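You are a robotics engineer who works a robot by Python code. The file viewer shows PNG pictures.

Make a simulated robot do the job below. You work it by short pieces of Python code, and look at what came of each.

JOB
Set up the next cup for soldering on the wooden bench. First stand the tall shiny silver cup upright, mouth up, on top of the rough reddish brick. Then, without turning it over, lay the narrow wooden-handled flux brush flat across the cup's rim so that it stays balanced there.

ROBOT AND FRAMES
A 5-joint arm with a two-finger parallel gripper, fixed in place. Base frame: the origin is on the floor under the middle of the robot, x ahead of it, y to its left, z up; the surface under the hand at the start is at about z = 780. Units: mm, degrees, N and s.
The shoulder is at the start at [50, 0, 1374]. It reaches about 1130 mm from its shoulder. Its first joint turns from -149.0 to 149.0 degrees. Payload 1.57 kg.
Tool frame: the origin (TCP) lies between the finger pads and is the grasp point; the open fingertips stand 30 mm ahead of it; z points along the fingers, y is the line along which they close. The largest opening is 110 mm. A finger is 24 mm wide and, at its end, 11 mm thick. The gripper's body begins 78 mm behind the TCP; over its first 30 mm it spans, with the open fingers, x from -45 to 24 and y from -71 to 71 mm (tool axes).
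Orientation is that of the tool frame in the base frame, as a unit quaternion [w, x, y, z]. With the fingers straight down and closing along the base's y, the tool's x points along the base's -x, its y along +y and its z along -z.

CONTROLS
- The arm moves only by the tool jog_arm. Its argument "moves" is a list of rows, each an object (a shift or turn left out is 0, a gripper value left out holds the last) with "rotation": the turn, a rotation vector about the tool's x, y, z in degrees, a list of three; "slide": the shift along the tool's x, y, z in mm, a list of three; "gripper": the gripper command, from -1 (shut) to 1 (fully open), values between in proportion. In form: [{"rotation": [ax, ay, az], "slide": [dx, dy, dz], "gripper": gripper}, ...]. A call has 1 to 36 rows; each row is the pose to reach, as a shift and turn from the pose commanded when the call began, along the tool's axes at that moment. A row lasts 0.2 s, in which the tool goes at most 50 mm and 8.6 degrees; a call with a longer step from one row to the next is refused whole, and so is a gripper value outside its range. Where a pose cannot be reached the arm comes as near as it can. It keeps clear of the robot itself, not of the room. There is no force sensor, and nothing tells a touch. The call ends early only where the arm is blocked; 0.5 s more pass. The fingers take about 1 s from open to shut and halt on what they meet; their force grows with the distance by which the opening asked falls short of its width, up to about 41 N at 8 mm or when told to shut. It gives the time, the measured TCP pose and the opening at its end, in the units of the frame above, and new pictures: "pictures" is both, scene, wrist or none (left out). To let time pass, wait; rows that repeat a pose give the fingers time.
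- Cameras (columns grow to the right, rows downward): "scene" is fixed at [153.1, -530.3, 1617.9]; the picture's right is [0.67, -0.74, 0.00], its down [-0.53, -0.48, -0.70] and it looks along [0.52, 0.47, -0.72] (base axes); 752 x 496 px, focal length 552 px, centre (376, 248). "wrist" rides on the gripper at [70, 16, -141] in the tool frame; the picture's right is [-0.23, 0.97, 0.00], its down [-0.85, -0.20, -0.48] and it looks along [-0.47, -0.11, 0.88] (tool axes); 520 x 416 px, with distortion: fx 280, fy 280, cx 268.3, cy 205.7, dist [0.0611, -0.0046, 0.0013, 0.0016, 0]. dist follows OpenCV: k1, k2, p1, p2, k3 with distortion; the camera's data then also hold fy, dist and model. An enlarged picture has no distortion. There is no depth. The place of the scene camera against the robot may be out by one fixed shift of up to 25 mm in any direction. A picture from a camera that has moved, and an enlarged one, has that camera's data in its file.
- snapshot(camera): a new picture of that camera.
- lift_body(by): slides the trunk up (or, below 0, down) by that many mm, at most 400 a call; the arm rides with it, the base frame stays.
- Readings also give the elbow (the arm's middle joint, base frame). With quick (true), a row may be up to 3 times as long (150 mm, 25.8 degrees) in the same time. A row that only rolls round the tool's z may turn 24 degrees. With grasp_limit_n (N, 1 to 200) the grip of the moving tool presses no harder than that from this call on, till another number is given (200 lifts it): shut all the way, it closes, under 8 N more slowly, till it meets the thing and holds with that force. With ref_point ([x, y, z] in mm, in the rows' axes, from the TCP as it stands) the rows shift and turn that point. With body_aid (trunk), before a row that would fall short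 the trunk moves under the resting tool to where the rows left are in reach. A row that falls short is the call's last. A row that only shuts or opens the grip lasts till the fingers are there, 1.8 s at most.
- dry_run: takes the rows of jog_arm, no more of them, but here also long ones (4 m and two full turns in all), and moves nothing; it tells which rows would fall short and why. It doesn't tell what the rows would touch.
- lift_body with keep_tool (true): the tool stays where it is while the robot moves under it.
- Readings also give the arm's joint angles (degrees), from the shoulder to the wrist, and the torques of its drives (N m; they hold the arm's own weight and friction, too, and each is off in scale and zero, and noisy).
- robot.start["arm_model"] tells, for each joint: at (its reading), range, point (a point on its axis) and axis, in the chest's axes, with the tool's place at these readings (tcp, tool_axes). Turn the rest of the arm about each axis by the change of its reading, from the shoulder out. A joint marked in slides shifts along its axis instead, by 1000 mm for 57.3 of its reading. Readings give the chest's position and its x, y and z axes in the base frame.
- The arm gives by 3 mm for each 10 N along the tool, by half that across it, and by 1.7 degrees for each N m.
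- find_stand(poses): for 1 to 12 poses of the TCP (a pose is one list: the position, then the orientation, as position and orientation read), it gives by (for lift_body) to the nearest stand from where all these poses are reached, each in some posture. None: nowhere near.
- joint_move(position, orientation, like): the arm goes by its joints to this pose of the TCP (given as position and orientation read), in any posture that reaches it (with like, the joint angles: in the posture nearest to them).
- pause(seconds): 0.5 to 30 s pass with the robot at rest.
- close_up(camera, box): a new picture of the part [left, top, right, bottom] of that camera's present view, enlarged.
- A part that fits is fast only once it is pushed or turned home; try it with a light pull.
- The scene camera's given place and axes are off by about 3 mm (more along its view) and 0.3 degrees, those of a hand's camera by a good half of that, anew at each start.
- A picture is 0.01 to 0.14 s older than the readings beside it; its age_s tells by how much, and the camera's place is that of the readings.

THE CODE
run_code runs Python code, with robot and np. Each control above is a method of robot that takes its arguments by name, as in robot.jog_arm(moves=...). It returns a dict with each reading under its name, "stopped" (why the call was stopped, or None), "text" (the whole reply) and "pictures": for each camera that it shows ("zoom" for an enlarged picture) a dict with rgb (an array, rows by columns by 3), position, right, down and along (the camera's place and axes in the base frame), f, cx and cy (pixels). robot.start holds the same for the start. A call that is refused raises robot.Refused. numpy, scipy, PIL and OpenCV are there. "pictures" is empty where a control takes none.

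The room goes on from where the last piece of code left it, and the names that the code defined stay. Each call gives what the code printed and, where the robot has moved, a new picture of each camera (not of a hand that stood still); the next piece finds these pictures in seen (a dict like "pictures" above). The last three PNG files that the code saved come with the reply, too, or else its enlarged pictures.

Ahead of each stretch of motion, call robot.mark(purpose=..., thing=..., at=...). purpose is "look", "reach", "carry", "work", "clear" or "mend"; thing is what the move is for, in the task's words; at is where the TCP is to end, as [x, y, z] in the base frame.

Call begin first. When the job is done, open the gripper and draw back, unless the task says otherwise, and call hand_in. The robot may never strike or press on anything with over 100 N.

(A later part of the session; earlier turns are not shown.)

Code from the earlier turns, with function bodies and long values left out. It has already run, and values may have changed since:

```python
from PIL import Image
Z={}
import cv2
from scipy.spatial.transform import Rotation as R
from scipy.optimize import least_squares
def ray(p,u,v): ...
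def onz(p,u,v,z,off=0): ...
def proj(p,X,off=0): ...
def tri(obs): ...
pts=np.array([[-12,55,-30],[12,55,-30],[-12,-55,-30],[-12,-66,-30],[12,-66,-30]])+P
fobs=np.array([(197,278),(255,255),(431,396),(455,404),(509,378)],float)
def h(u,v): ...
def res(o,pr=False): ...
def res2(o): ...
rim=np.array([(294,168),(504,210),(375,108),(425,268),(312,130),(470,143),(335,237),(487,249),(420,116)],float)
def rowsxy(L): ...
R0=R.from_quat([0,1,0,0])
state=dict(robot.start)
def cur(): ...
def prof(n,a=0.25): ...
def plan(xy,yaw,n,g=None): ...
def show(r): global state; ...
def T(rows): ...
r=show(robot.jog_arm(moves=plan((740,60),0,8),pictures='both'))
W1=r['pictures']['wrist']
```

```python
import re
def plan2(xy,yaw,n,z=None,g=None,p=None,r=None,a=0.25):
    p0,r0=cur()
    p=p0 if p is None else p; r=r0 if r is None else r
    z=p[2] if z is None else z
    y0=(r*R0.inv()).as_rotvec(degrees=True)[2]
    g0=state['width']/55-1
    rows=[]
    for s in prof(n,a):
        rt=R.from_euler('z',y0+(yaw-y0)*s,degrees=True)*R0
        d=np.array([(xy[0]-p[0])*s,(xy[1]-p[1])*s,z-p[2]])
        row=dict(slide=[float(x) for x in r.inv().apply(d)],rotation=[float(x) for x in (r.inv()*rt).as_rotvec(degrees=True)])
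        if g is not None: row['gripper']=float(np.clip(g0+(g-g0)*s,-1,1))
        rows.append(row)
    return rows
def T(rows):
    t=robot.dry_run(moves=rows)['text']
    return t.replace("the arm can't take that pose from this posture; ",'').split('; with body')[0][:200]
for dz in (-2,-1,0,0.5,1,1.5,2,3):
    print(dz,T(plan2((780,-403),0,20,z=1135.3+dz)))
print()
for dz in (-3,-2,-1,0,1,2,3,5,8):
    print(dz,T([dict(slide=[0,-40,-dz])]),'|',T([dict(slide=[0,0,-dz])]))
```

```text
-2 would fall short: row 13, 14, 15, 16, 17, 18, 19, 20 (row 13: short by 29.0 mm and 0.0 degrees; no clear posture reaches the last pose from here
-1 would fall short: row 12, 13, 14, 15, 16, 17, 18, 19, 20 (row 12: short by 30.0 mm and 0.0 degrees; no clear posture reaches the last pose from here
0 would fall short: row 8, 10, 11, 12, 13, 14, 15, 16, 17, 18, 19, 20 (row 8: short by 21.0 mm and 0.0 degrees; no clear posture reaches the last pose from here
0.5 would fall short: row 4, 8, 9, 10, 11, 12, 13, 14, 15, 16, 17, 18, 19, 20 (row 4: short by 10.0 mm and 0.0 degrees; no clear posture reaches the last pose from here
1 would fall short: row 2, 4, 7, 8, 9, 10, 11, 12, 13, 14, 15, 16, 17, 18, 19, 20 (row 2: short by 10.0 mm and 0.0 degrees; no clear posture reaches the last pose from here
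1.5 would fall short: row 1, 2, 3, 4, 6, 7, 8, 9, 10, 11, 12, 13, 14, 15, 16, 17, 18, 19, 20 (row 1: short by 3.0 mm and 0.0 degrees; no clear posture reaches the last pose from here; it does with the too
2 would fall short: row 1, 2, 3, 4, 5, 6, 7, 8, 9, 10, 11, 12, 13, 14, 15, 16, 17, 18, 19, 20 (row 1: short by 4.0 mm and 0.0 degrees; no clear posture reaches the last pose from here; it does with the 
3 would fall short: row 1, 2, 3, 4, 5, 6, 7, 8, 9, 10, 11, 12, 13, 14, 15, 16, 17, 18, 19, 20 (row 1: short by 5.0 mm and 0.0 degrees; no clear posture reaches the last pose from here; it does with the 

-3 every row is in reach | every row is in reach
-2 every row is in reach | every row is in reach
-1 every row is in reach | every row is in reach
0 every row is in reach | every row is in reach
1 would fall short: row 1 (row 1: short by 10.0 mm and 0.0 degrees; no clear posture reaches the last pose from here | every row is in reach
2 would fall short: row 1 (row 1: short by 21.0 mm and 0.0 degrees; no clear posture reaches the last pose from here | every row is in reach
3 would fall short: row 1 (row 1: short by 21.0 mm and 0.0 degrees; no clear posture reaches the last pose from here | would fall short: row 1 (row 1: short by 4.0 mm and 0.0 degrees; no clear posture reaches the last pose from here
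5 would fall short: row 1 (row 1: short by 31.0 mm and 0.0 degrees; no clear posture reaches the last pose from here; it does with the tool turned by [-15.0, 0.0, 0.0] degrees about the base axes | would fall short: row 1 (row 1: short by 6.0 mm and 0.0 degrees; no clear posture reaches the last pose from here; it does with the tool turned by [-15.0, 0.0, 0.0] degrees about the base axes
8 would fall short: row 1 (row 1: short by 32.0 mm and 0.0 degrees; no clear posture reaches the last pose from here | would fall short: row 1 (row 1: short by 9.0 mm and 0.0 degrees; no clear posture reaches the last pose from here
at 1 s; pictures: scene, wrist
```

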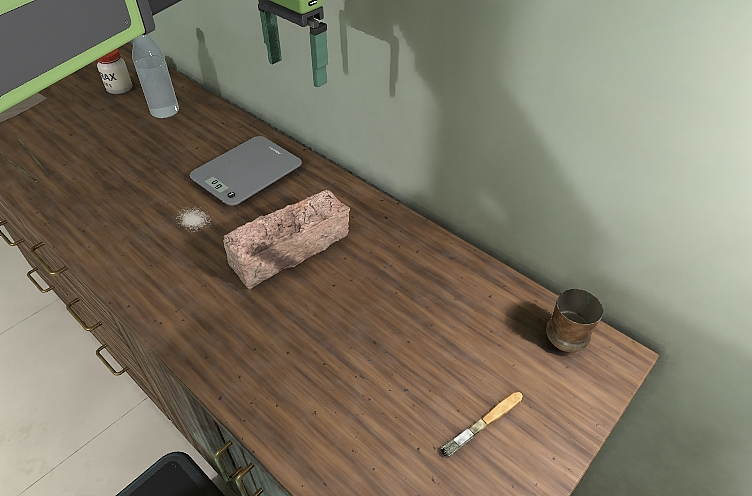

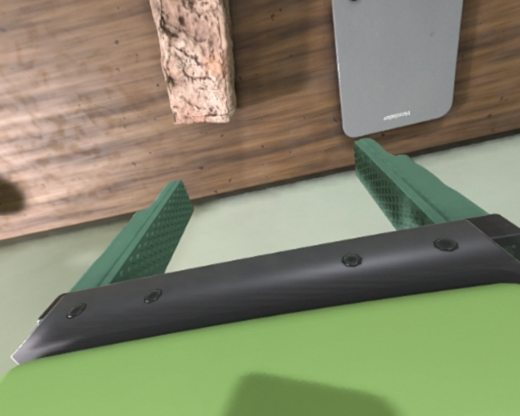

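```python
def ok(rows): return robot.dry_run(moves=rows)['text'].startswith('every')
for y in (0,-150,-300,-590):
    print(y,[dz for dz in np.arange(-4,6.1,0.5).tolist() if ok([dict(slide=[-28*y/-590,y if y else -10,dz])])])
```

```text
0 [-1.0, -0.5, 0.0, 0.5, 1.0, 1.5, 2.0, 2.5, 3.0, 3.5]
-150 [-0.5, 0.0, 0.5, 1.0, 1.5, 2.0, 2.5, 3.0, 3.5, 4.0]
-300 [-0.5, 0.0, 0.5, 1.0, 1.5, 2.0, 2.5, 3.0, 3.5]
-590 [0.5, 1.0, 1.5, 2.0, 2.5, 3.0, 3.5, 4.0, 4.5]
at 1 s; pictures: scene, wrist
```

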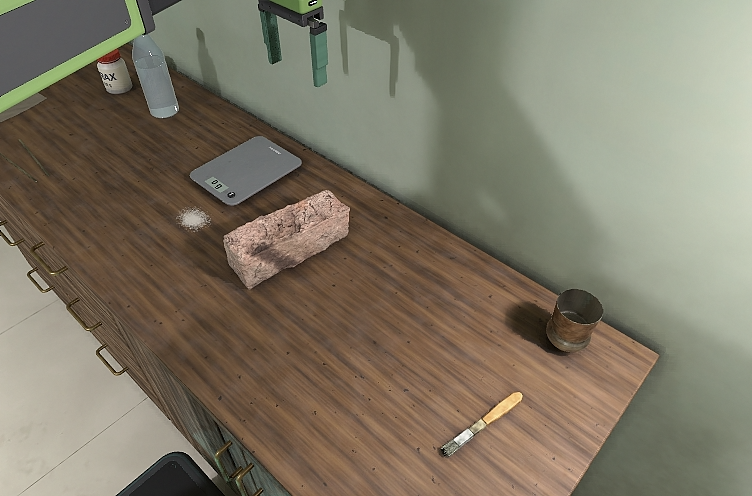

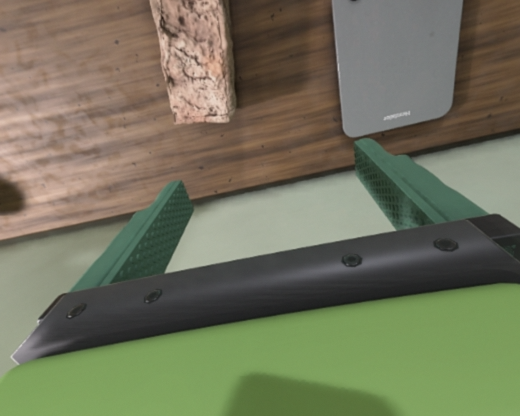

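```python
def centre(row):
    g=[dz for dz in np.arange(-5,6.1,0.5).tolist() if ok([dict(slide=[row['slide'][0],row['slide'][1],dz],rotation=row.get('rotation',[0,0,0]))])]
    return (min(g)+max(g))/2
def level(rows):
    e=rows[-1]; L=np.hypot(*e['slide'][:2])
    z0=centre(dict(slide=[e['slide'][0]*min(1,10/max(L,1e-6)),e['slide'][1]*min(1,10/max(L,1e-6))])); z1=centre(e)
    for w in rows:
        s=np.hypot(*w['slide'][:2])/L if L>1e-6 else 1
        w['slide'][2]=float(z0+(z1-z0)*s)
    print('level',z0,z1)
    return rows
def show(r):
    global state
    state=r
    print({k:r[k] for k in ('stopped','clock','position','orientation','width','joint angles','joint torques')})
    for l in r['text'].split('\n'):
        if 'reach' in l or 'block' in l or 'short' in l: print('!!',l)
    return r
rows=level(plan((780,-403),0,18))
print(T(rows))
if ok(rows):
    r=show(robot.jog_arm(moves=rows,pictures='both'))
    W2=r['pictures']['wrist'];S2=r['pictures']['scene']
```

```text
level 1.25 2.5
would fall short: row 14, 16, 17 (row 14: short by 23.0 mm and 0.0 degrees; another posture of the arm reaches the last pose
at 1 s; pictures: scene, wrist
```

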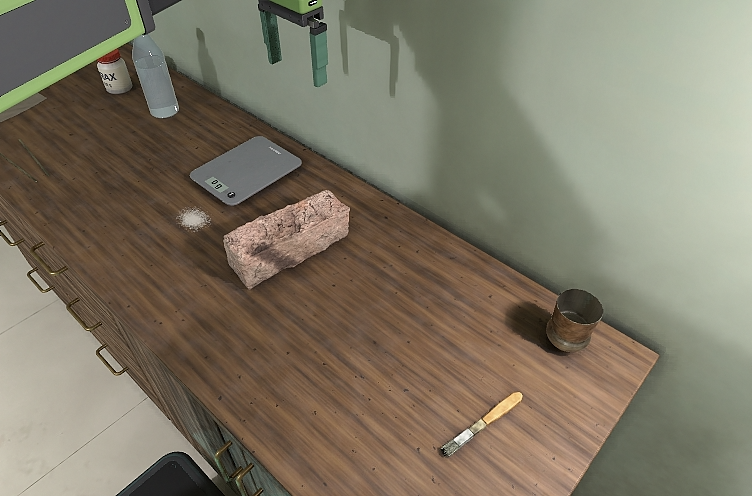

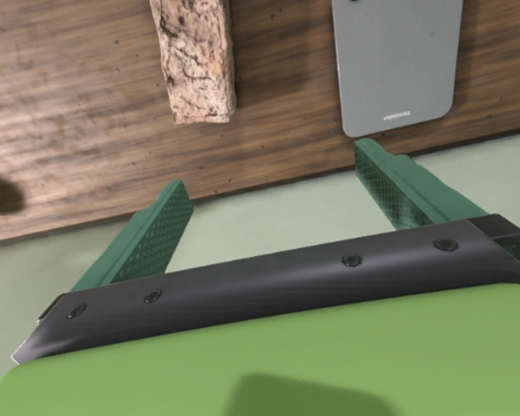

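```python
def off(rows,a,b):
    L=np.hypot(*rows[-1]['slide'][:2])
    return [dict(w,slide=[w['slide'][0],w['slide'][1],float(a+(b-a)*np.hypot(*w['slide'][:2])/L)]) for w in rows]
def bad(rows):
    t=robot.dry_run(moves=rows)['text']
    return '-' if t.startswith('every') else re.search(r'row ([\d, ]+)\(',t).group(1)
for n in (16,18,24,32):
    rows=plan((780,-403),0,n)
    print(n,[(d,bad(off(rows,1.25+d,2.5+d))) for d in (-2,-1.5,-1,-.5,0,.5,1,1.5,2)])
```

```text
16 [(-2, '13, 14, 15, 16 '), (-1.5, '13, 14, 15, 16 '), (-1, '14, 15, 16 '), (-0.5, '14, 15, 16 '), (0, '-'), (0.5, '-'), (1, '-'), (1.5, '5, 6 '), (2, '5, 6, 7, 9 ')]
18 [(-2, '13, 14, 15, 16, 17, 18 '), (-1.5, '13, 14, 15, 16, 17, 18 '), (-1, '14, 15, 16, 17, 18 '), (-0.5, '14, 15, 16, 17, 18 '), (0, '14, 16, 17 '), (0.5, '16 '), (1, '-'), (1.5, '5 '), (2, '5, 6, 7, 9 ')]
24 [(-2, '4, 12, 13, 14, 15, 16, 17, 18, 19, 20, 21, 22, 23, 24 '), (-1.5, '13, 14, 15, 16, 17, 18, 19, 20, 21, 22, 23, 24 '), (-1, '14, 15, 16, 17, 18, 19, 21 '), (-0.5, '14, 15, 16, 17, 18, 19, 21 '), (0, '14, 16, 17, 18, 19 '), (0.5, '16, 17, 18 '), (1, '16 '), (1.5, '-'), (2, '-')]
32 [(-2, '4, 8, 12, 13, 14, 15, 16, 17, 18, 19, 20, 21, 22, 23, 24, 25, 26, 27, 28, 29, 30, 31, 32 '), (-1.5, '13, 14, 15, 16, 17, 18, 19, 20, 21, 22, 23, 24, 25, 26, 27, 30 '), (-1, '13, 14, 15, 16, 17, 18, 19, 20, 21, 22, 23, 24, 25, 26, 27 '), (-0.5, '14, 15, 16, 17, 18, 19, 21, 25, 26, 27 '), (0, '14, 16, 17, 18, 19, 21, 25, 26 '), (0.5, '16 '), (1, '-'), (1.5, '-'), (2, '-')]
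at 1 s; pictures: scene, wrist
```

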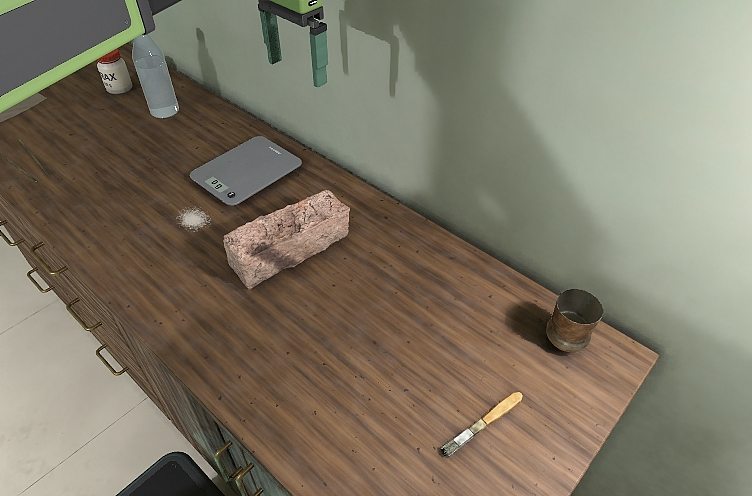

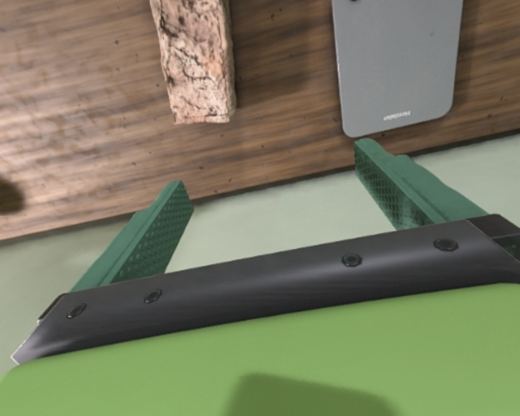

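```python
rows=off(plan((780,-403),0,17),1.8,3.4)
print(T(rows))
if ok(rows):
    r=show(robot.jog_arm(moves=rows,pictures='both'))
    W2=r['pictures']['wrist'];S2=r['pictures']['scene']
```

```text
every row is in reach
{'stopped': None, 'clock': 5.1, 'position': [781.1, -405.7, 1135.9], 'orientation': [0.0, 0.001, 1.0, 0.001], 'width': 110.1, 'joint angles': [29.0, 0.0, 0.0, 18.1, 0.1, -90.0, -29.0], 'joint torques': [0.33, -0.16, 0.11, 0.2, -0.1, 0.06, 0.0]}
at 5 s; pictures: scene, wrist
```

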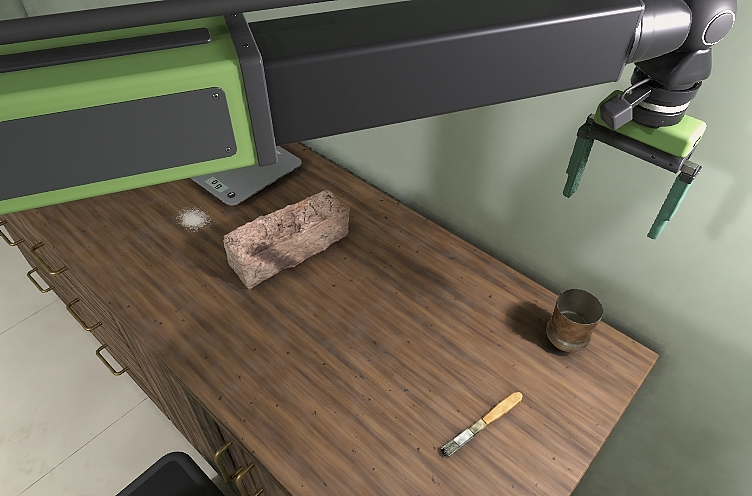

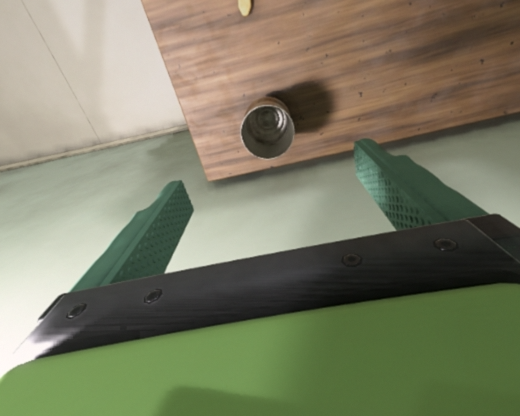

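```python
def zoom(n,c,b,save=True):
    rr=robot.close_up(camera=c,box=b)
    Z[n]=rr['pictures']['zoom']
    im=Image.fromarray(Z[n]['rgb'])
    if c=='wrist': im=im.resize((im.width*2,im.height*2),Image.LANCZOS)
    if save: im.save(n+'.png')
zoom('wcup','wrist',[215,85,325,173])
zoom('fing2','scene',[550,130,720,250])
zoom('wtab','wrist',[170,0,410,192])
P2=np.array(state['position'])
pts2=np.array([[-12,55,-30],[12,55,-30],[-12,-55,-30],[-12,-66,-30],[12,-66,-30]])+P2
print(proj(Z['fing2'],pts2,np.array([12.1,.6,-20.4])))
```

```text
[[134.2 289.1]
 [168.9 254.1]
 [462.5 447.6]
 [498.  464.7]
 [529.1 423.8]]
at 5 s; pictures: wcup.png, fing2.png, wtab.png
```

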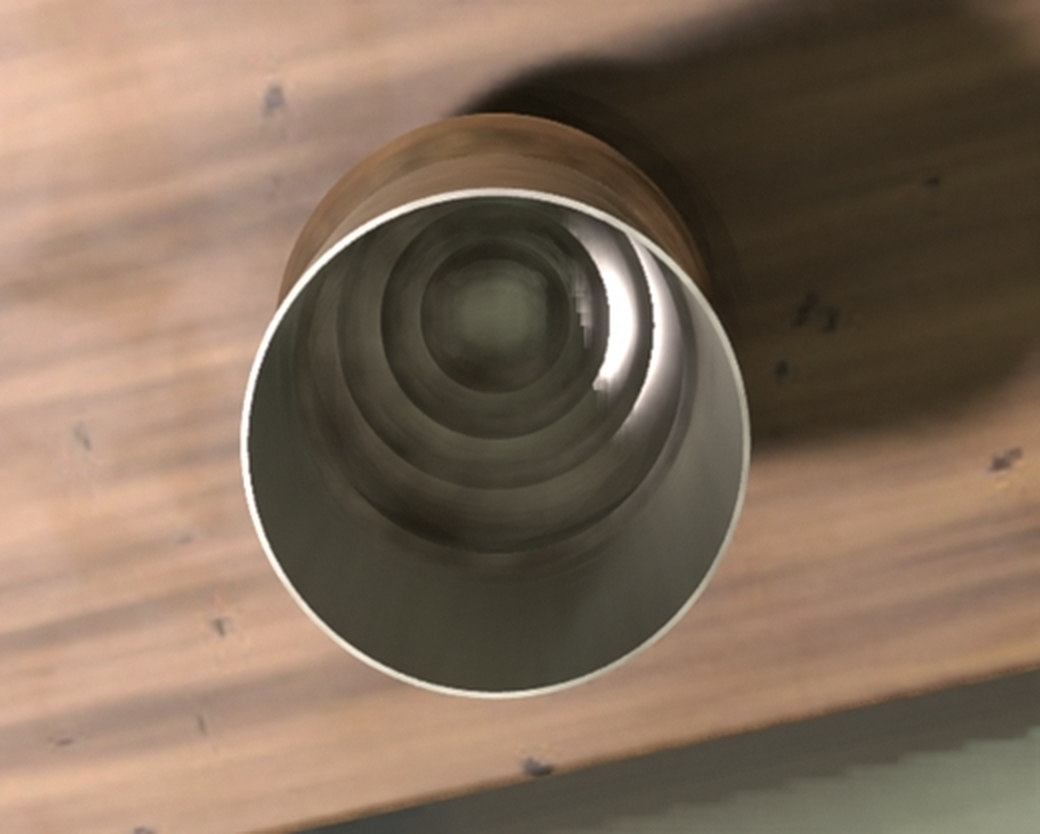

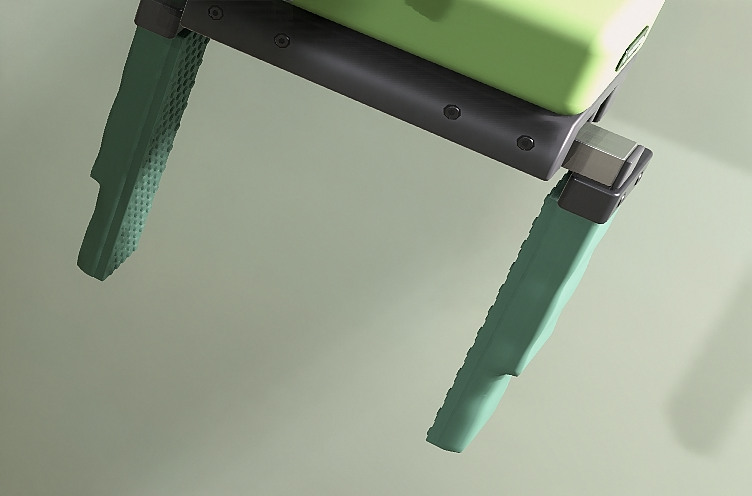

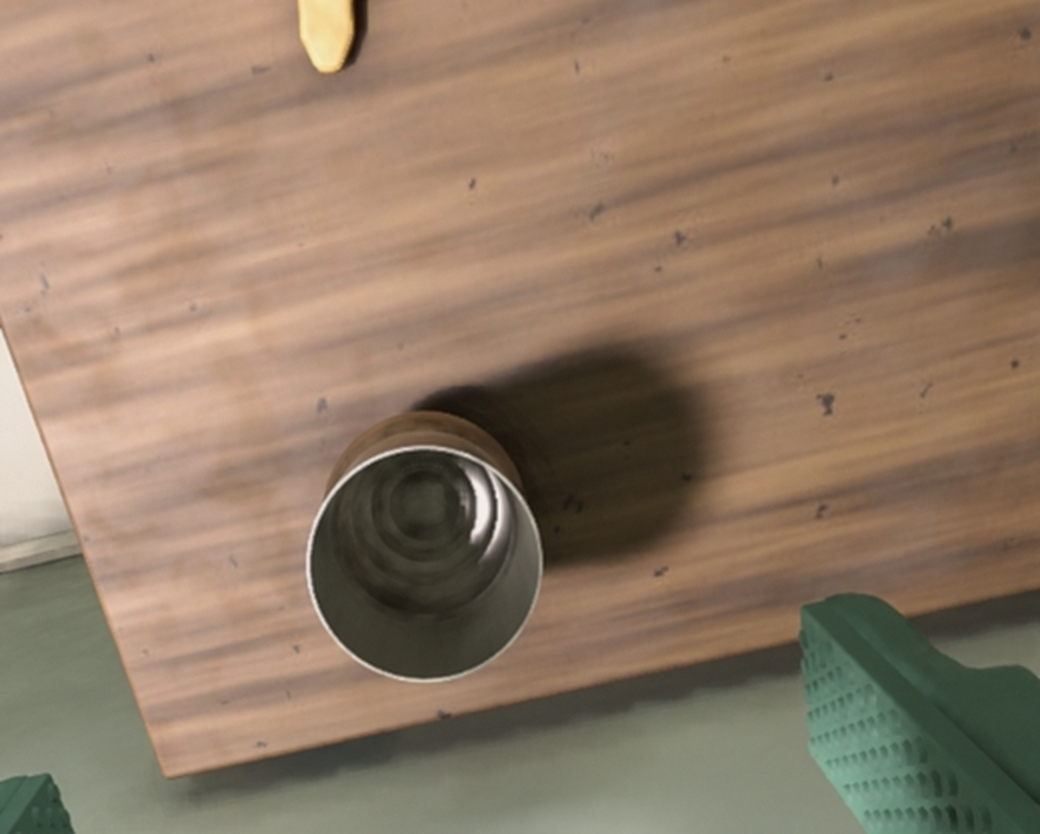

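```python
M=[(('wcup',h(273,99)),('cup',(341,463))),(('wcup',h(1005,461)),('cup',(200,161))),(('wcup',h(783,370)),('cup',(247,247))),
(('wcup',h(537,767)),('cup',(640,348))),(('wcup',h(220,626)),('cup',(532,369))),(('wtab',h(820,511)),('cup',(57,95))),(('wtab',h(168,778)),('cup',(756,405))),
(('wscale',h(246,688)),('sbr',(286,187))),(('wscale',h(80,677)),('sbr',(324,238))),
(('wbrick',h(876,155)),('wbrick1',h(935,97))),(('wbrick',h(648,820)),('wbrick1',h(642,771))),(('wbrick',h(8,306)),('wbrick1',h(48,250))),(('wbrick',h(725,493)),('wbrick1',h(750,440))),(('wbrick',h(253,729)),('wbrick1',h(254,681)))]
def isw(n): return n.startswith('w')
o=np.array([12.1,.6,-20.4])
for (a,ua),(b,ub) in M:
    X,e=tri([(Z[a]['position'],ray(Z[a],*ua)),(Z[b]['position']+(0 if isw(b) else o),ray(Z[b],*ub))]);print(a,X,np.array(e))
wrim=np.array([h(*p) for p in [(243,445),(747,445),(495,191),(495,695),(320,262),(672,264),(320,626),(672,625)]])
for z in (880,885,890,895,900):
    for n,pp,oo in (('wcup',wrim,0),('cup',rim,o)):
        Q=np.array([onz(Z[n],*uv,z,oo) for uv in pp])
        f=least_squares(lambda a:np.hypot(Q[:,0]-a[0],Q[:,1]-a[1])-a[2],[800,-400,38]);print(z,n,f.x,end=' ')
    print()
```

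```text
wcup [ 760.4 -435.8  785.1] [5.3 5.3]
wcup [ 854.8 -319.8  780.1] [4.9 4.9]
wcup [ 828.  -357.4  781.2] [5. 5.]
wcup [ 923.  -458.8  727.2] [32.1 32.1]
wcup [ 847.9 -470.4  786.8] [5.9 5.9]
wtab [ 846.6 -254.3  777.3] [4.4 4.4]
wtab [ 889.1 -540.7  788.8] [5.7 5.7]
wscale [804.1 292.3 787.3] [0.6 0.6]
wscale [788.5 243.2 787.1] [1.3 1.3]
wbrick [641.5 218.6 778.1] [0.3 0.3]
wbrick [788.3  94.7 781.8] [0.1 0.1]
wbrick [621.5 -16.9 777.9] [0.4 0.4]
wbrick [707.7 151.1 778.9] [0.2 0.2]
wbrick [736.9  -9.2 779.8] [0.5 0.5]
880 wcup [ 808.4 -411.9   37.8] 880 cup [ 808.1 -401.1   37. ] 
885 wcup [ 807.2 -411.6   37.3] 885 cup [ 803.6 -402.    36.7] 
890 wcup [ 806.  -411.3   36.8] 890 cup [ 799.1 -402.9   36.5] 
895 wcup [ 804.8 -411.    36.4] 895 cup [ 794.6 -403.8   36.2] 
900 wcup [ 803.5 -410.7   35.9] 900 cup [ 790.2 -404.7   35.9]
at 5 s; pictures: none, as the robot has not moved
```

```python
M=[m for i,m in enumerate(M) if i!=3]
MN=[(('wscale',h(264,42)),('sbr',(10,266))),(('wscale',h(565,676)),('sbr',(191,86)))]
FO=[('fing',pts,fobs),('fing2',pts2[:4],np.array([(102,281),(137,247),(426,439),(461,453)],float))]
def adj(p,name,a):
    q=dict(p)
    if isw(name):
        B=np.c_[p['right'],p['down'],p['along']]
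        Rr=R.from_rotvec(B@np.radians(a[9:12])); q['position']=p['position']+B@a[6:9]
    else:
        Rr=R.from_rotvec(np.radians(a[3:6])); q['position']=p['position']+a[0:3]
    for k in ('right','down','along'): q[k]=Rr.apply(p[k])
    return q
def C(n,a=None): return adj(Z[n],n,A if a is None else a)
def resid(a):
    r=list(a[0:3]/15)+list(a[3:6]/0.25)+list(a[6:9]/1.5)+list(a[9:12]/0.15)+[(a[12]-780)/5]
    for n,p,ob in FO: r+=list(((proj(C(n,a),p)-ob)/4).ravel())
    for (n1,u1),(n2,u2) in M:
        r+=list((onz(C(n1,a),*u1,a[12])-onz(C(n2,a),*u2,a[12]))[:2]/1.2)
    for (n1,u1),(n2,u2) in MN:
        r.append(tri([(C(n1,a)['position'],ray(C(n1,a),*u1)),(C(n2,a)['position'],ray(C(n2,a),*u2))])[1][0]/.7)
    for n,pp in (('wcup',wrim),('cup',rim)):
        Q=np.array([onz(C(n,a),*uv,a[15]) for uv in pp]); r+=list((np.hypot(Q[:,0]-a[13],Q[:,1]-a[14])-a[16])/1.0)
    return np.array(r)
s=least_squares(resid,np.r_[12,0,-20,np.zeros(9),780,805,-410,885,37]);A=s.x
np.set_printoptions(precision=2,suppress=True)
print(A);print(s.fun);print(np.sqrt(np.diag(np.linalg.inv(s.jac.T@s.jac))))
```

```text
[   4.    -11.44  -13.3    -0.15   -0.18    0.16   -0.54   -0.65   -0.77
    0.1    -0.04   -0.09  782.65  805.51 -412.38  884.74   37.28]
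[ 0.27 -0.76 -0.89 -0.62 -0.73  0.64 -0.36 -0.44 -0.51  0.69 -0.26 -0.63
  0.53  0.05  0.13  0.58 -0.49 -1.06 -0.75 -1.    0.27  0.58 -0.32  0.96
  0.47  0.87  0.46 -0.4  -0.08 -0.56  0.63  0.    0.29  0.02  0.08  0.39
  0.33  0.29 -0.5   0.15  0.14  0.28  0.08 -0.9  -0.42  0.26 -0.48 -0.28
  0.74 -0.12  0.09 -0.47  0.68 -0.2   0.61 -0.65  0.51  0.05  0.4  -0.07
  0.21  0.13 -0.25 -0.01  0.22 -0.02  0.25  0.13 -0.12 -0.18 -0.26 -0.55
  0.43 -0.05  0.26 -0.12]
[2.72 2.05 2.7  0.12 0.2  0.11 1.11 1.16 1.17 0.13 0.12 0.12 1.11 1.52
 0.89 1.48 0.28]
at 5 s; pictures: none, as the robot has not moved
```

```python
cc=A[13:15].copy()
def ring(cam,pp,c,z0=830):
    f=least_squares(lambda a:[np.hypot(*(onz(cam,*uv,a[0])[:2]-c))-a[1] for uv in pp],[z0,35]);return f.x,f.fun
print('neck',ring(C('cup'),[(271,270),(290,310),(330,338),(380,350),(420,343),(445,322)],cc))
print('bulge',ring(C('cup'),[(249,300),(270,350),(310,380),(360,393),(410,382),(440,357)],cc))
# overlay
im=Z['cup']['rgb'].copy()
th=np.linspace(0,2*np.pi,80)
for z,rr,col in [(884.7,37.3,(255,0,0)),(782,25,(0,255,0)),(835,35,(0,0,255))]:
    cv2.polylines(im,[proj(C('cup'),np.c_[cc[0]+rr*np.cos(th),cc[1]+rr*np.sin(th),np.full(80,z)]).astype(np.int32)],True,col,1)
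Image.fromarray(im).save('o.png')
# inner circles seen from wrist
for nm,pp in dict(c1=[(421,320),(571,320),(497,260),(497,393)],c2=[(382,322),(610,322),(497,438)],c3=[(338,330),(655,330),(497,489)]).items():
    print(nm,ring(C('wcup'),[h(*p) for p in pp],cc,800))
# brick stereo
bm=[((283,192),(414,121)),((420,175),(555,101)),((504,682),(580,622)),((376,482),(481,417)),((280,247),(405,181)),((328,97),(472,28)),((583,637),(667,577)),((293,668),(375,608)),((457,385),(575,321)),((204,176),(336,106)),((378,165),(517,96))]
for a,b in bm:
    print(tri([(C('wbrick')['position'],ray(C('wbrick'),*h(*a))),(C('wbrick1')['position'],ray(C('wbrick1'),*h(*b)))]))
print('brick bottom',[onz(C('brick'),*uv,782) for uv in [(240,437),(617,228),(160,335)]])
for z in (855,860,865):
    print(z,[onz(C('brick'),*uv,z) for uv in [(215,325),(623,127),(540,58),(143,235)]])
```

```text
neck (array([829.51,  34.08]), array([-0.56,  0.25, -0.06, -0.04,  0.19,  0.22]))
bulge (array([805.71,  37.15]), array([-0.9 ,  0.14,  0.38,  0.14, -0.6 ,  0.85]))
c1 (array([792.1 ,  12.55]), array([ 0.72,  1.13, -0.99, -0.86]))
c2 (array([789.06,  20.53]), array([-0.2,  0.2,  0. ]))
c3 (array([795.75,  28.19]), array([-0.3,  0.3,  0. ]))
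(array([625.11, 105.47, 859.72]), [np.float64(0.14476763842020524), np.float64(0.1447676384201766)])
(array([628.87, 136.22, 860.85]), [np.float64(0.09483315178557566), np.float64(0.09483315178543826)])
(array([731.12, 107.55, 861.43]), [np.float64(0.09463940989106374), np.float64(0.09463940989115392)])
(array([682.78, 101.15, 866.77]), [np.float64(0.12891542024486244), np.float64(0.12891542024494135)])
(array([634.66,  99.5 , 859.44]), [np.float64(0.47652646026996587), np.float64(0.4765264602698748)])
(array([612.04, 123.38, 859.9 ]), [np.float64(0.5273213704702473), np.float64(0.5273213704703172)])
(array([725.61, 131.56, 863.3 ]), [np.float64(0.22181608003712605), np.float64(0.22181608003719452)])
(array([716.22,  62.03, 866.68]), [np.float64(0.23005023902192193), np.float64(0.23005023902202476)])
(array([668.89, 128.18, 866.77]), [np.float64(0.44278629403700676), np.float64(0.4427862940371301)])
(array([618.62,  90.13, 859.23]), [np.float64(0.28101430575001723), np.float64(0.28101430574997993)])
(array([625.91, 128.98, 862.48]), [np.float64(0.4091836953896295), np.float64(0.40918369538947913)])
brick bottom [array([503.15,  98.72, 782.  ]), array([740.57,  63.42, 782.  ]), array([519.02, 185.48, 782.  ])]
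855 [array([508.95, 106.62, 855.  ]), array([746.09,  61.07, 855.  ]), array([756.16, 134.65, 855.  ]), array([523.37, 182.92, 855.  ])]
860 [array([506.6, 102.3, 860. ]), array([742.16,  57.04, 860.  ]), array([752.16, 130.14, 860.  ]), array([520.92, 178.08, 860.  ])]
865 [array([504.25,  97.97, 865.  ]), array([738.23,  53.02, 865.  ]), array([748.17, 125.63, 865.  ]), array([518.48, 173.25, 865.  ])]
at 5 s; pictures: o.png
```

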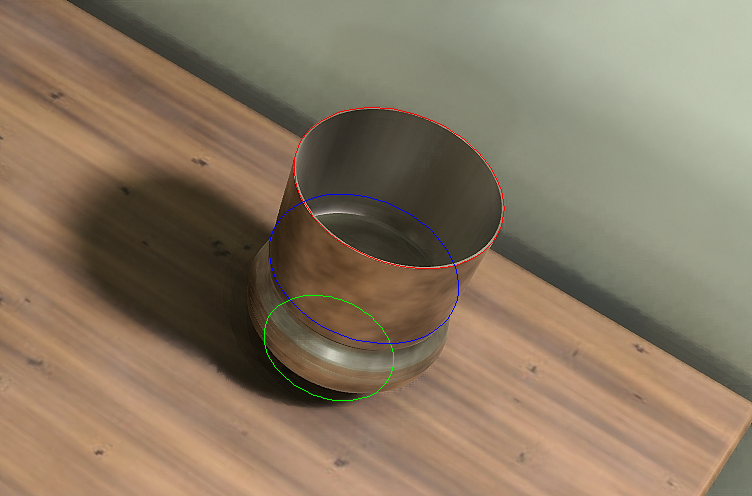

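```python
def best(rows,verbose=True):
    e=rows[-1]; L=np.hypot(*e['slide'][:2])
    z0=centre(dict(slide=[e['slide'][0]*min(1,5/L),e['slide'][1]*min(1,5/L)])); z1=centre(e)
    good=[d for d in np.arange(-2,2.6,0.25).tolist() if ok(off(rows,z0+d,z1+d))]
    d=(min(good)+max(good))/2
    if verbose: print('z',z0,z1,good[0],good[-1])
    return off(rows,z0+d,z1+d)
robot.mark(purpose='reach',thing='tall shiny silver cup',at=[805.5,-412.4,866])
rows=best(plan(cc,0,3))
r=show(robot.jog_arm(moves=rows))
r=show(robot.lift_body(by=945-state['position'][2]))
zoom('wcup2','wrist',[150,60,380,244])
zoom('scup2','scene',[500,220,680,370])
```

```text
z 0.25 0.75 -2.0 1.25
{'stopped': None, 'clock': 6.3, 'position': [806.6, -409.0, 1135.3], 'orientation': [0.0, 0.0, 1.0, 0.001], 'width': 110.1, 'joint angles': [28.4, 0.0, 0.0, 19.5, 0.0, -90.0, -28.4], 'joint torques': [-0.15, -0.22, 0.07, -0.03, 0.01, 0.08, 0.01]}
{'stopped': None, 'clock': 8.9, 'position': [805.1, -410.0, 945.9], 'orientation': [0.0, 0.0, 1.0, 0.001], 'width': 110.1, 'joint angles': [28.4, 0.0, 0.0, 19.5, 0.0, -90.0, -28.4], 'joint torques': [0.09, -0.21, 0.06, -0.13, -0.01, -0.02, 0.02]}
at 9 s; pictures: scene, wrist, wcup2.png, scup2.png
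```

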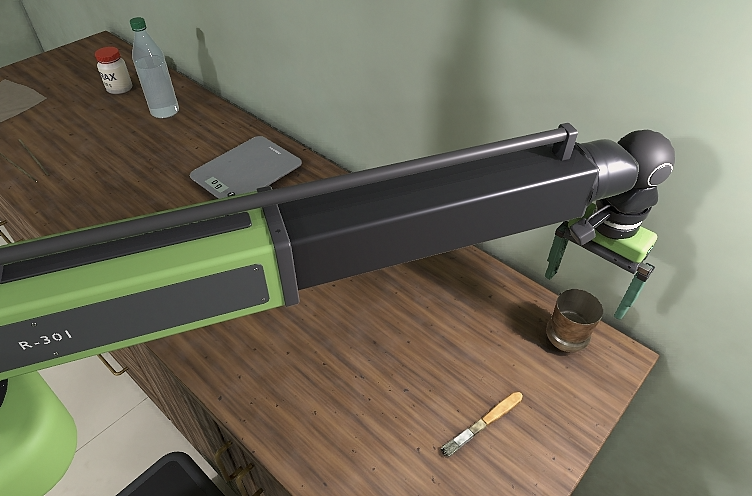

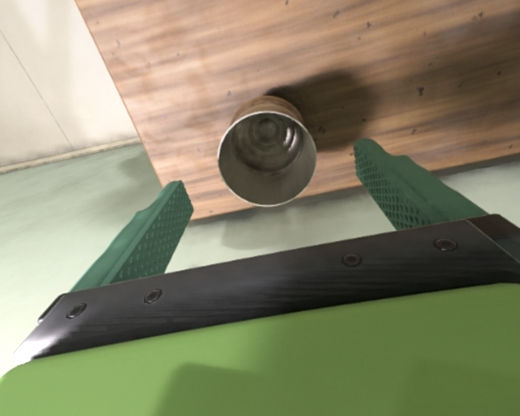

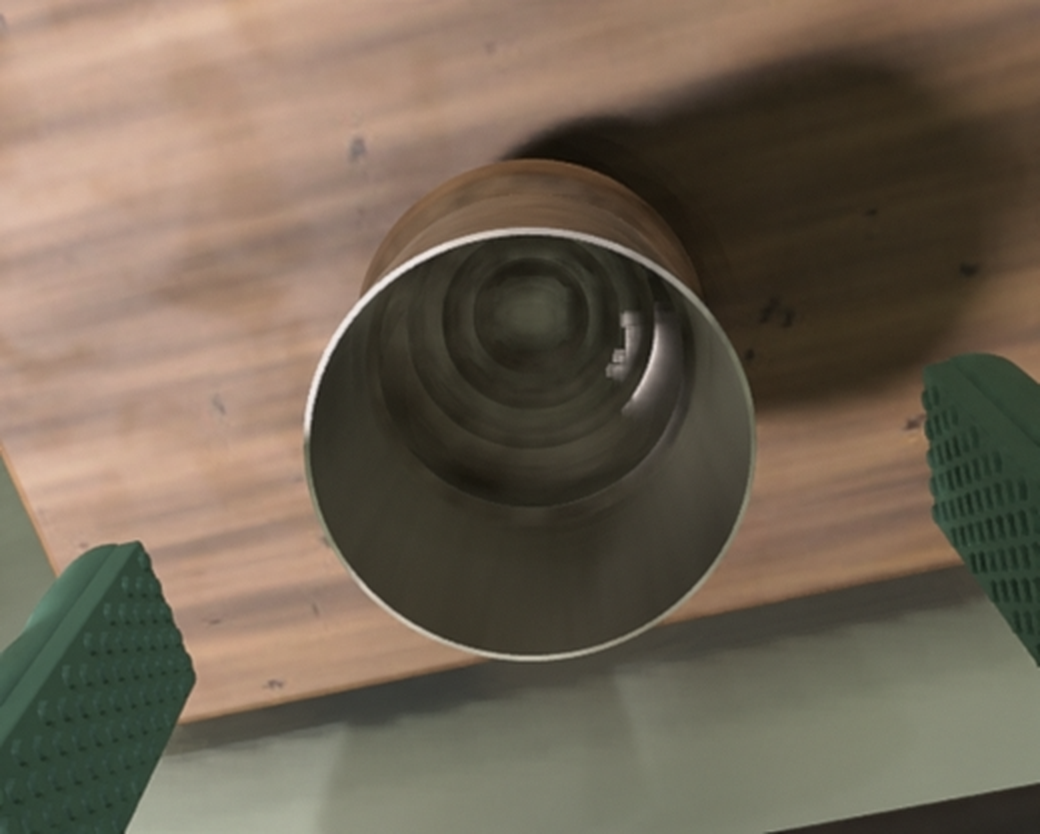

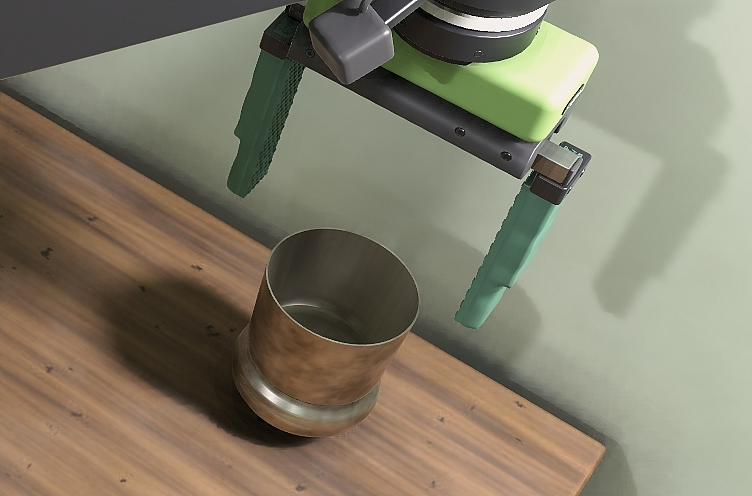

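```python
wrim2=np.array([h(*p) for p in [(307,445),(754,445),(530,232),(530,657)]])
for z in (880,883,886,889):
    Q=np.array([onz(C('wcup2'),*uv,z) for uv in wrim2])
    f=least_squares(lambda a:np.hypot(Q[:,0]-a[0],Q[:,1]-a[1])-a[2],[800,-400,38]);print(z,f.x)
    Q=np.array([onz(C('wcup'),*uv,z) for uv in wrim])
    f=least_squares(lambda a:np.hypot(Q[:,0]-a[0],Q[:,1]-a[1])-a[2],[800,-400,38]);print('   ',f.x)
P3=np.array(state['position'])
print(proj(C('scup2'),np.array([[-12,55,-30],[12,55,-30],[-12,-55,-30],[-12,-66,-30]])+P3))
print(proj(C('wcup2'),np.array([[-12,55,-30],[12,55,-30],[-12,-55,-30],[12,-55,-30]])+P3)*2+.5)
print(Z['wcup2']['position'],P3)
```

```text
880 [ 807.98 -413.29   37.84]
    [ 806.6  -412.49   37.79]
883 [ 806.93 -413.03   37.29]
    [ 805.88 -412.31   37.5 ]
886 [ 805.89 -412.77   36.74]
    [ 805.15 -412.14   37.22]
889 [ 804.84 -412.5    36.2 ]
    [ 804.43 -411.96   36.94]
[[242.7  199.46]
 [266.88 172.9 ]
 [450.09 318.99]
 [472.19 331.74]]
[[923.37 358.25]
 [937.64 519.21]
 [157.53 528.  ]
 [214.34 669.41]]
[ 736.7 -394.7 1087.3] [ 805.1 -410.   945.9]
at 9 s; pictures: none, as the robot has not moved
```

```python
r=show(robot.lift_body(by=864-state['position'][2]))
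rows=[dict(slide=[-0.5,-1,0.3],gripper=0.8),dict(slide=[-1,-2,0.3],gripper=0.6),dict(slide=[-1,-2,0.3],gripper=-1)]
r=show(robot.jog_arm(moves=rows,grasp_limit_n=20))
zoom('wcup3','wrist',[130,60,410,284])
zoom('scup3','scene',[500,220,680,370])
```

```text
{'stopped': None, 'clock': 10.3, 'position': [805.4, -410.2, 862.6], 'orientation': [0.0, 0.0, 1.0, 0.001], 'width': 110.1, 'joint angles': [28.5, 0.0, 0.0, 19.5, 0.0, -90.0, -28.4], 'joint torques': [0.08, -0.17, 0.1, -0.12, -0.02, -0.04, 0.02]}
{'stopped': None, 'clock': 12.4, 'position': [807.4, -413.4, 864.7], 'orientation': [0.0, 0.0, 1.0, 0.001], 'width': 73.0, 'joint angles': [28.6, 0.0, 0.0, 19.6, 0.0, -90.0, -28.5], 'joint torques': [-0.15, -0.17, 0.1, -0.22, -0.05, -0.02, 0.01]}
at 12 s; pictures: scene, wrist, wcup3.png, scup3.png
```

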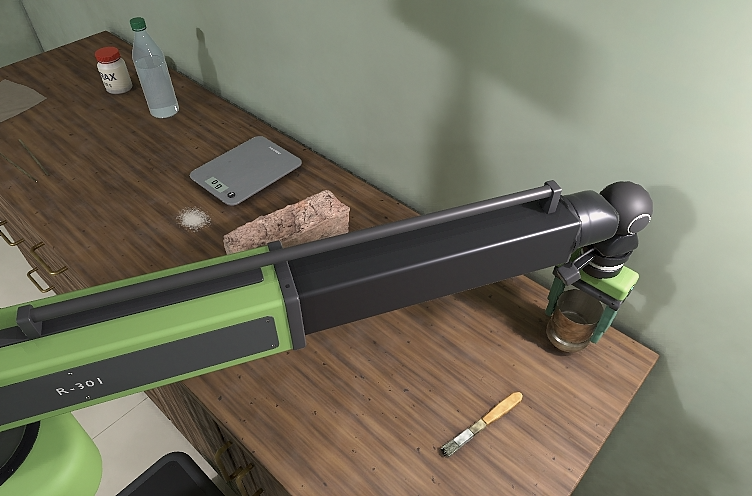

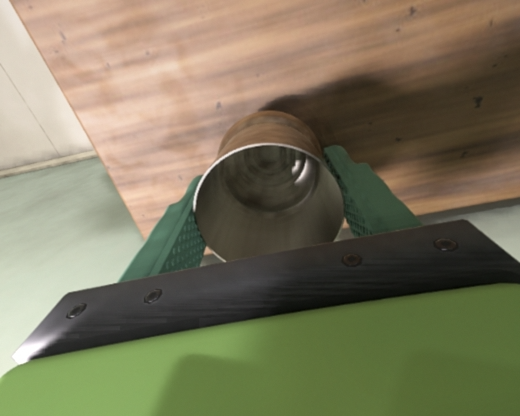

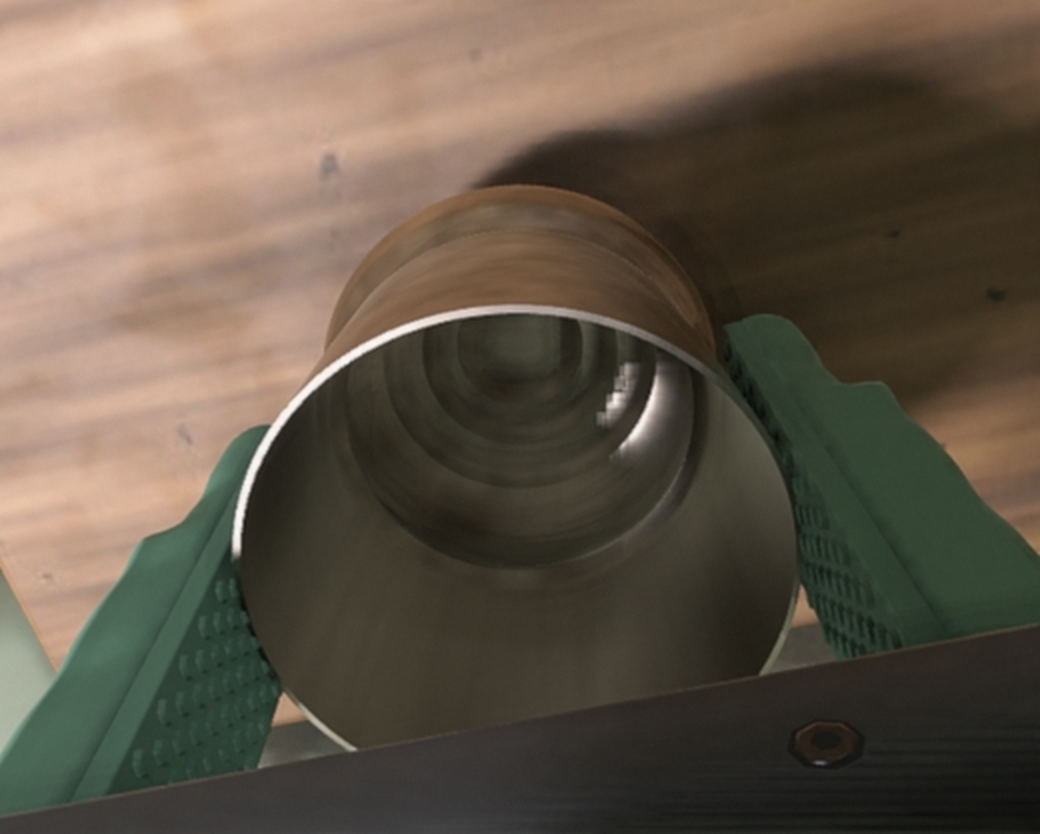

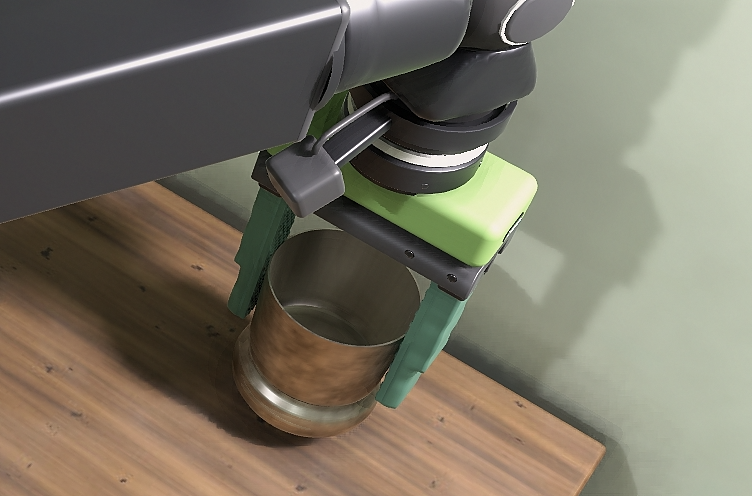

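```python
from scipy.ndimage import gaussian_filter,uniform_filter,median_filter
ZG=np.mean([862.6,864.7,864.0])
def warp(n,X,Y,z):
    c=C(n);uv=proj(c,np.c_[X.ravel(),Y.ravel(),np.broadcast_to(z,X.shape).ravel()]).astype(np.float32)
    return cv2.remap(c['rgb'],uv[:,0].reshape(X.shape),uv[:,1].reshape(X.shape),cv2.INTER_CUBIC,borderValue=0)
xs=np.arange(490,770,.5);ys=np.arange(200,30,-.5)
X,Y=np.meshgrid(xs,ys)
def norm(a,s=5):
    g=a.astype(float).mean(2);g=gaussian_filter(g,.8);m=gaussian_filter(g,s);g=g-m;return g/np.sqrt(gaussian_filter(g*g,s)+4)
def hmap(pairs,zs=np.arange(845,880,.5),s=6):
    sc=[]
    for z in zs:
        N={n:norm(warp(n,X,Y,z)) for n in set(sum(pairs,()))}
        sc.append(sum(gaussian_filter(N[a]*N[b],s) for a,b in pairs)/len(pairs))
    sc=np.array(sc);return zs[sc.argmax(0)],sc.max(0)
H,Sc=hmap([('wbrick','wbrick1')])
def vis(H,Sc,thr=.35,lo=852,hi=872):
    v=cv2.applyColorMap(np.clip((H-lo)/(hi-lo)*255,0,255).astype(np.uint8),cv2.COLORMAP_TURBO)[:,:,::-1].copy();v[Sc<thr]=0;return v
top=np.hstack([vis(H,Sc),warp('wbrick1',X,Y,863.)]);bot=np.hstack([warp('brick',X,Y,863.),warp('wbrick',X,Y,863.)])
Image.fromarray(np.vstack([top,bot])).save('hm.png')
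for y in range(160,55,-10): print(y,' '.join('%5.1f'%(H[int((200-y)*2),int((x-490)*2)]-800) if Sc[int((200-y)*2),int((x-490)*2)]>.35 else '  .  ' for x in range(590,750,10)))
```

```text
160   .     .     .    64.0  64.5  63.0   .     .     .     .     .     .     .     .     .    58.0
150   .     .     .    63.5  62.5  62.5  62.0  63.0  62.0   .     .     .    68.5   .    68.5  45.0
140   .     .    46.0  62.5  62.5  64.0  62.0  62.5  64.0  64.5  64.5  64.0  63.0  62.0   .    55.5
130   .     .     .    61.0  61.0  64.0  64.0  64.0  65.5  66.0  66.0  67.0  64.0  64.0  64.0  65.0
120   .     .    61.0  60.0  59.5  61.5  61.5  64.0  65.5  65.5  65.5  65.0  64.0  64.0  64.0  65.0
110   .     .    62.5  60.5  60.0  62.0  63.5  66.0  66.5  65.5  66.0  62.5  63.0  63.0  63.5  63.5
100   .     .    64.0  61.5  59.0  61.5  66.5  65.5  68.0  65.5  64.5  63.5  64.5  63.0  64.5  62.5
90   .    62.0  62.5  60.5  60.0  63.5  65.0  66.5  67.0  62.5  63.0  63.0  65.5  65.0  65.5  64.0
80   .    59.5  60.5  61.0  63.0  65.0  65.0  68.0  67.0  64.5  62.0  65.0  65.5  65.5  65.0  63.0
70   .     .    56.5  56.5  60.5  61.0  62.5  66.5  66.0  63.0  64.5  64.5  65.5  66.5  64.5  62.0
60   .     .     .     .     .    62.5   .    77.5  64.5  64.0  65.0  65.0  65.0  65.5  66.0  63.5
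at 12 s; pictures: hm.png
```

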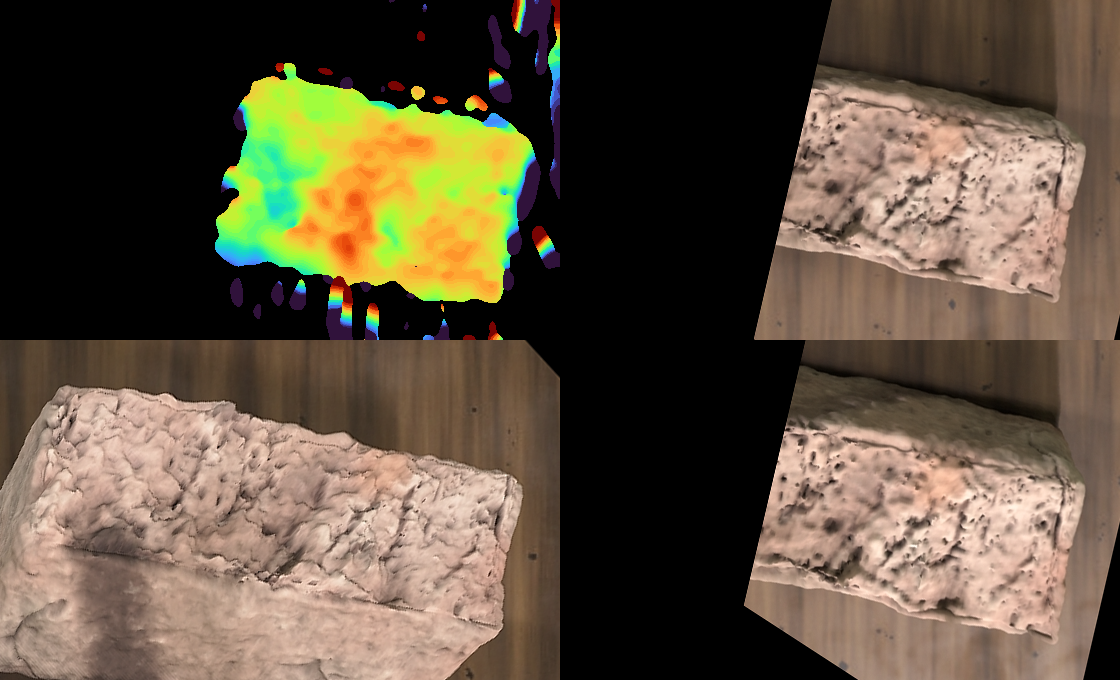

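```python
from scipy.optimize import linprog
Hs=gaussian_filter(median_filter(H,7),2)
def rest(x,y,rad):
    m=(np.hypot(X-x,Y-y)<rad)&(Sc>.35);m[::2]&=True
    dx,dy,hh=(X[m]-x)[::5],(Y[m]-y)[::5],Hs[m][::5]
    s=linprog([1,0,0],A_ub=-np.c_[np.ones_like(dx),dx,dy],b_ub=-hh,bounds=[(None,None)]*3)
    return s.x[0],np.degrees(np.arctan(np.hypot(*s.x[1:])))
for x in range(620,725,10):
    yc=115.5-(x-630)*0.2
    print(x,round(yc),' | '.join(' '.join('%.1f/%.1f'%rest(x,yc+d,rad) for rad in (13,20,30)) for d in (-5,0,5)))
```

```text
620 118 862.3/11.1 864.9/9.4 867.3/7.4 | 862.8/10.5 864.8/10.8 866.8/5.8 | 862.2/4.9 865.8/9.0 866.6/5.7
630 116 862.9/5.6 864.2/6.3 867.3/3.8 | 862.3/1.9 863.7/3.5 866.4/4.9 | 861.9/7.2 863.5/1.0 866.6/5.0
640 114 863.6/14.7 864.6/9.7 865.3/5.7 | 863.6/15.0 864.2/10.7 865.4/5.7 | 863.3/12.9 864.3/11.3 865.1/5.3
650 112 865.6/17.8 866.0/10.1 866.2/6.4 | 865.0/11.1 865.8/6.5 866.1/5.4 | 865.2/9.0 865.4/6.0 866.0/5.0
660 110 867.0/8.3 867.1/7.8 867.1/6.7 | 866.5/8.1 866.7/6.8 866.7/6.3 | 866.0/5.8 866.3/6.7 866.5/5.7
670 108 867.7/8.1 867.7/5.3 867.8/3.2 | 867.4/5.1 867.5/4.0 867.6/4.2 | 867.1/6.0 867.2/5.3 867.2/5.9
680 106 866.7/6.3 866.8/5.7 867.5/4.2 | 866.8/5.2 866.9/5.7 867.6/1.5 | 866.6/4.0 867.2/6.5 867.5/3.8
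690 104 865.1/6.4 866.3/4.6 867.1/2.4 | 865.6/7.5 866.2/4.1 867.1/2.5 | 865.9/2.8 866.1/6.3 867.0/3.2
700 102 865.5/0.2 866.0/0.1 866.8/1.7 | 865.5/3.9 865.8/1.4 866.7/1.8 | 865.2/4.6 866.0/1.6 866.7/1.8
710 100 865.1/4.7 865.6/2.5 866.2/0.7 | 864.7/6.3 865.5/2.4 866.6/1.3 | 864.4/4.1 865.8/2.1 866.5/2.9
720 98 865.5/4.3 865.5/4.3 865.7/2.5 | 865.0/7.8 865.1/4.3 866.0/1.2 | 864.6/5.0 865.1/2.7 866.2/1.6
at 12 s; pictures: none, as the robot has not moved
```

```python
robot.mark(purpose='carry',thing='tall shiny silver cup',at=[702,99,949])
r=show(robot.lift_body(by=118))
if r['width']>68:
    rows=best(plan((702,99),0,20))
    print(T(rows))
    r=show(robot.jog_arm(moves=rows))
    zoom('wcup4','wrist',[110,0,430,256])
    zoom('scup4','scene',[220,100,400,280])
```

```text
{'stopped': None, 'clock': 14.2, 'position': [807.0, -413.8, 982.9], 'orientation': [0.0, 0.0, 1.0, 0.001], 'width': 73.0, 'joint angles': [28.6, 0.0, 0.0, 19.6, 0.0, -90.0, -28.5], 'joint torques': [0.12, -0.22, 0.11, -0.13, -0.01, 0.03, 0.02]}
Traceback (most recent call last):
  File "code26", line 4, in <module>
    rows=best(plan((702,99),0,20))
  File "code21", line 5, in best
    d=(min(good)+max(good))/2
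       ~~~^^^^^^
ValueError: min() iterable argument is empty
at 14 s; pictures: scene, wrist
```

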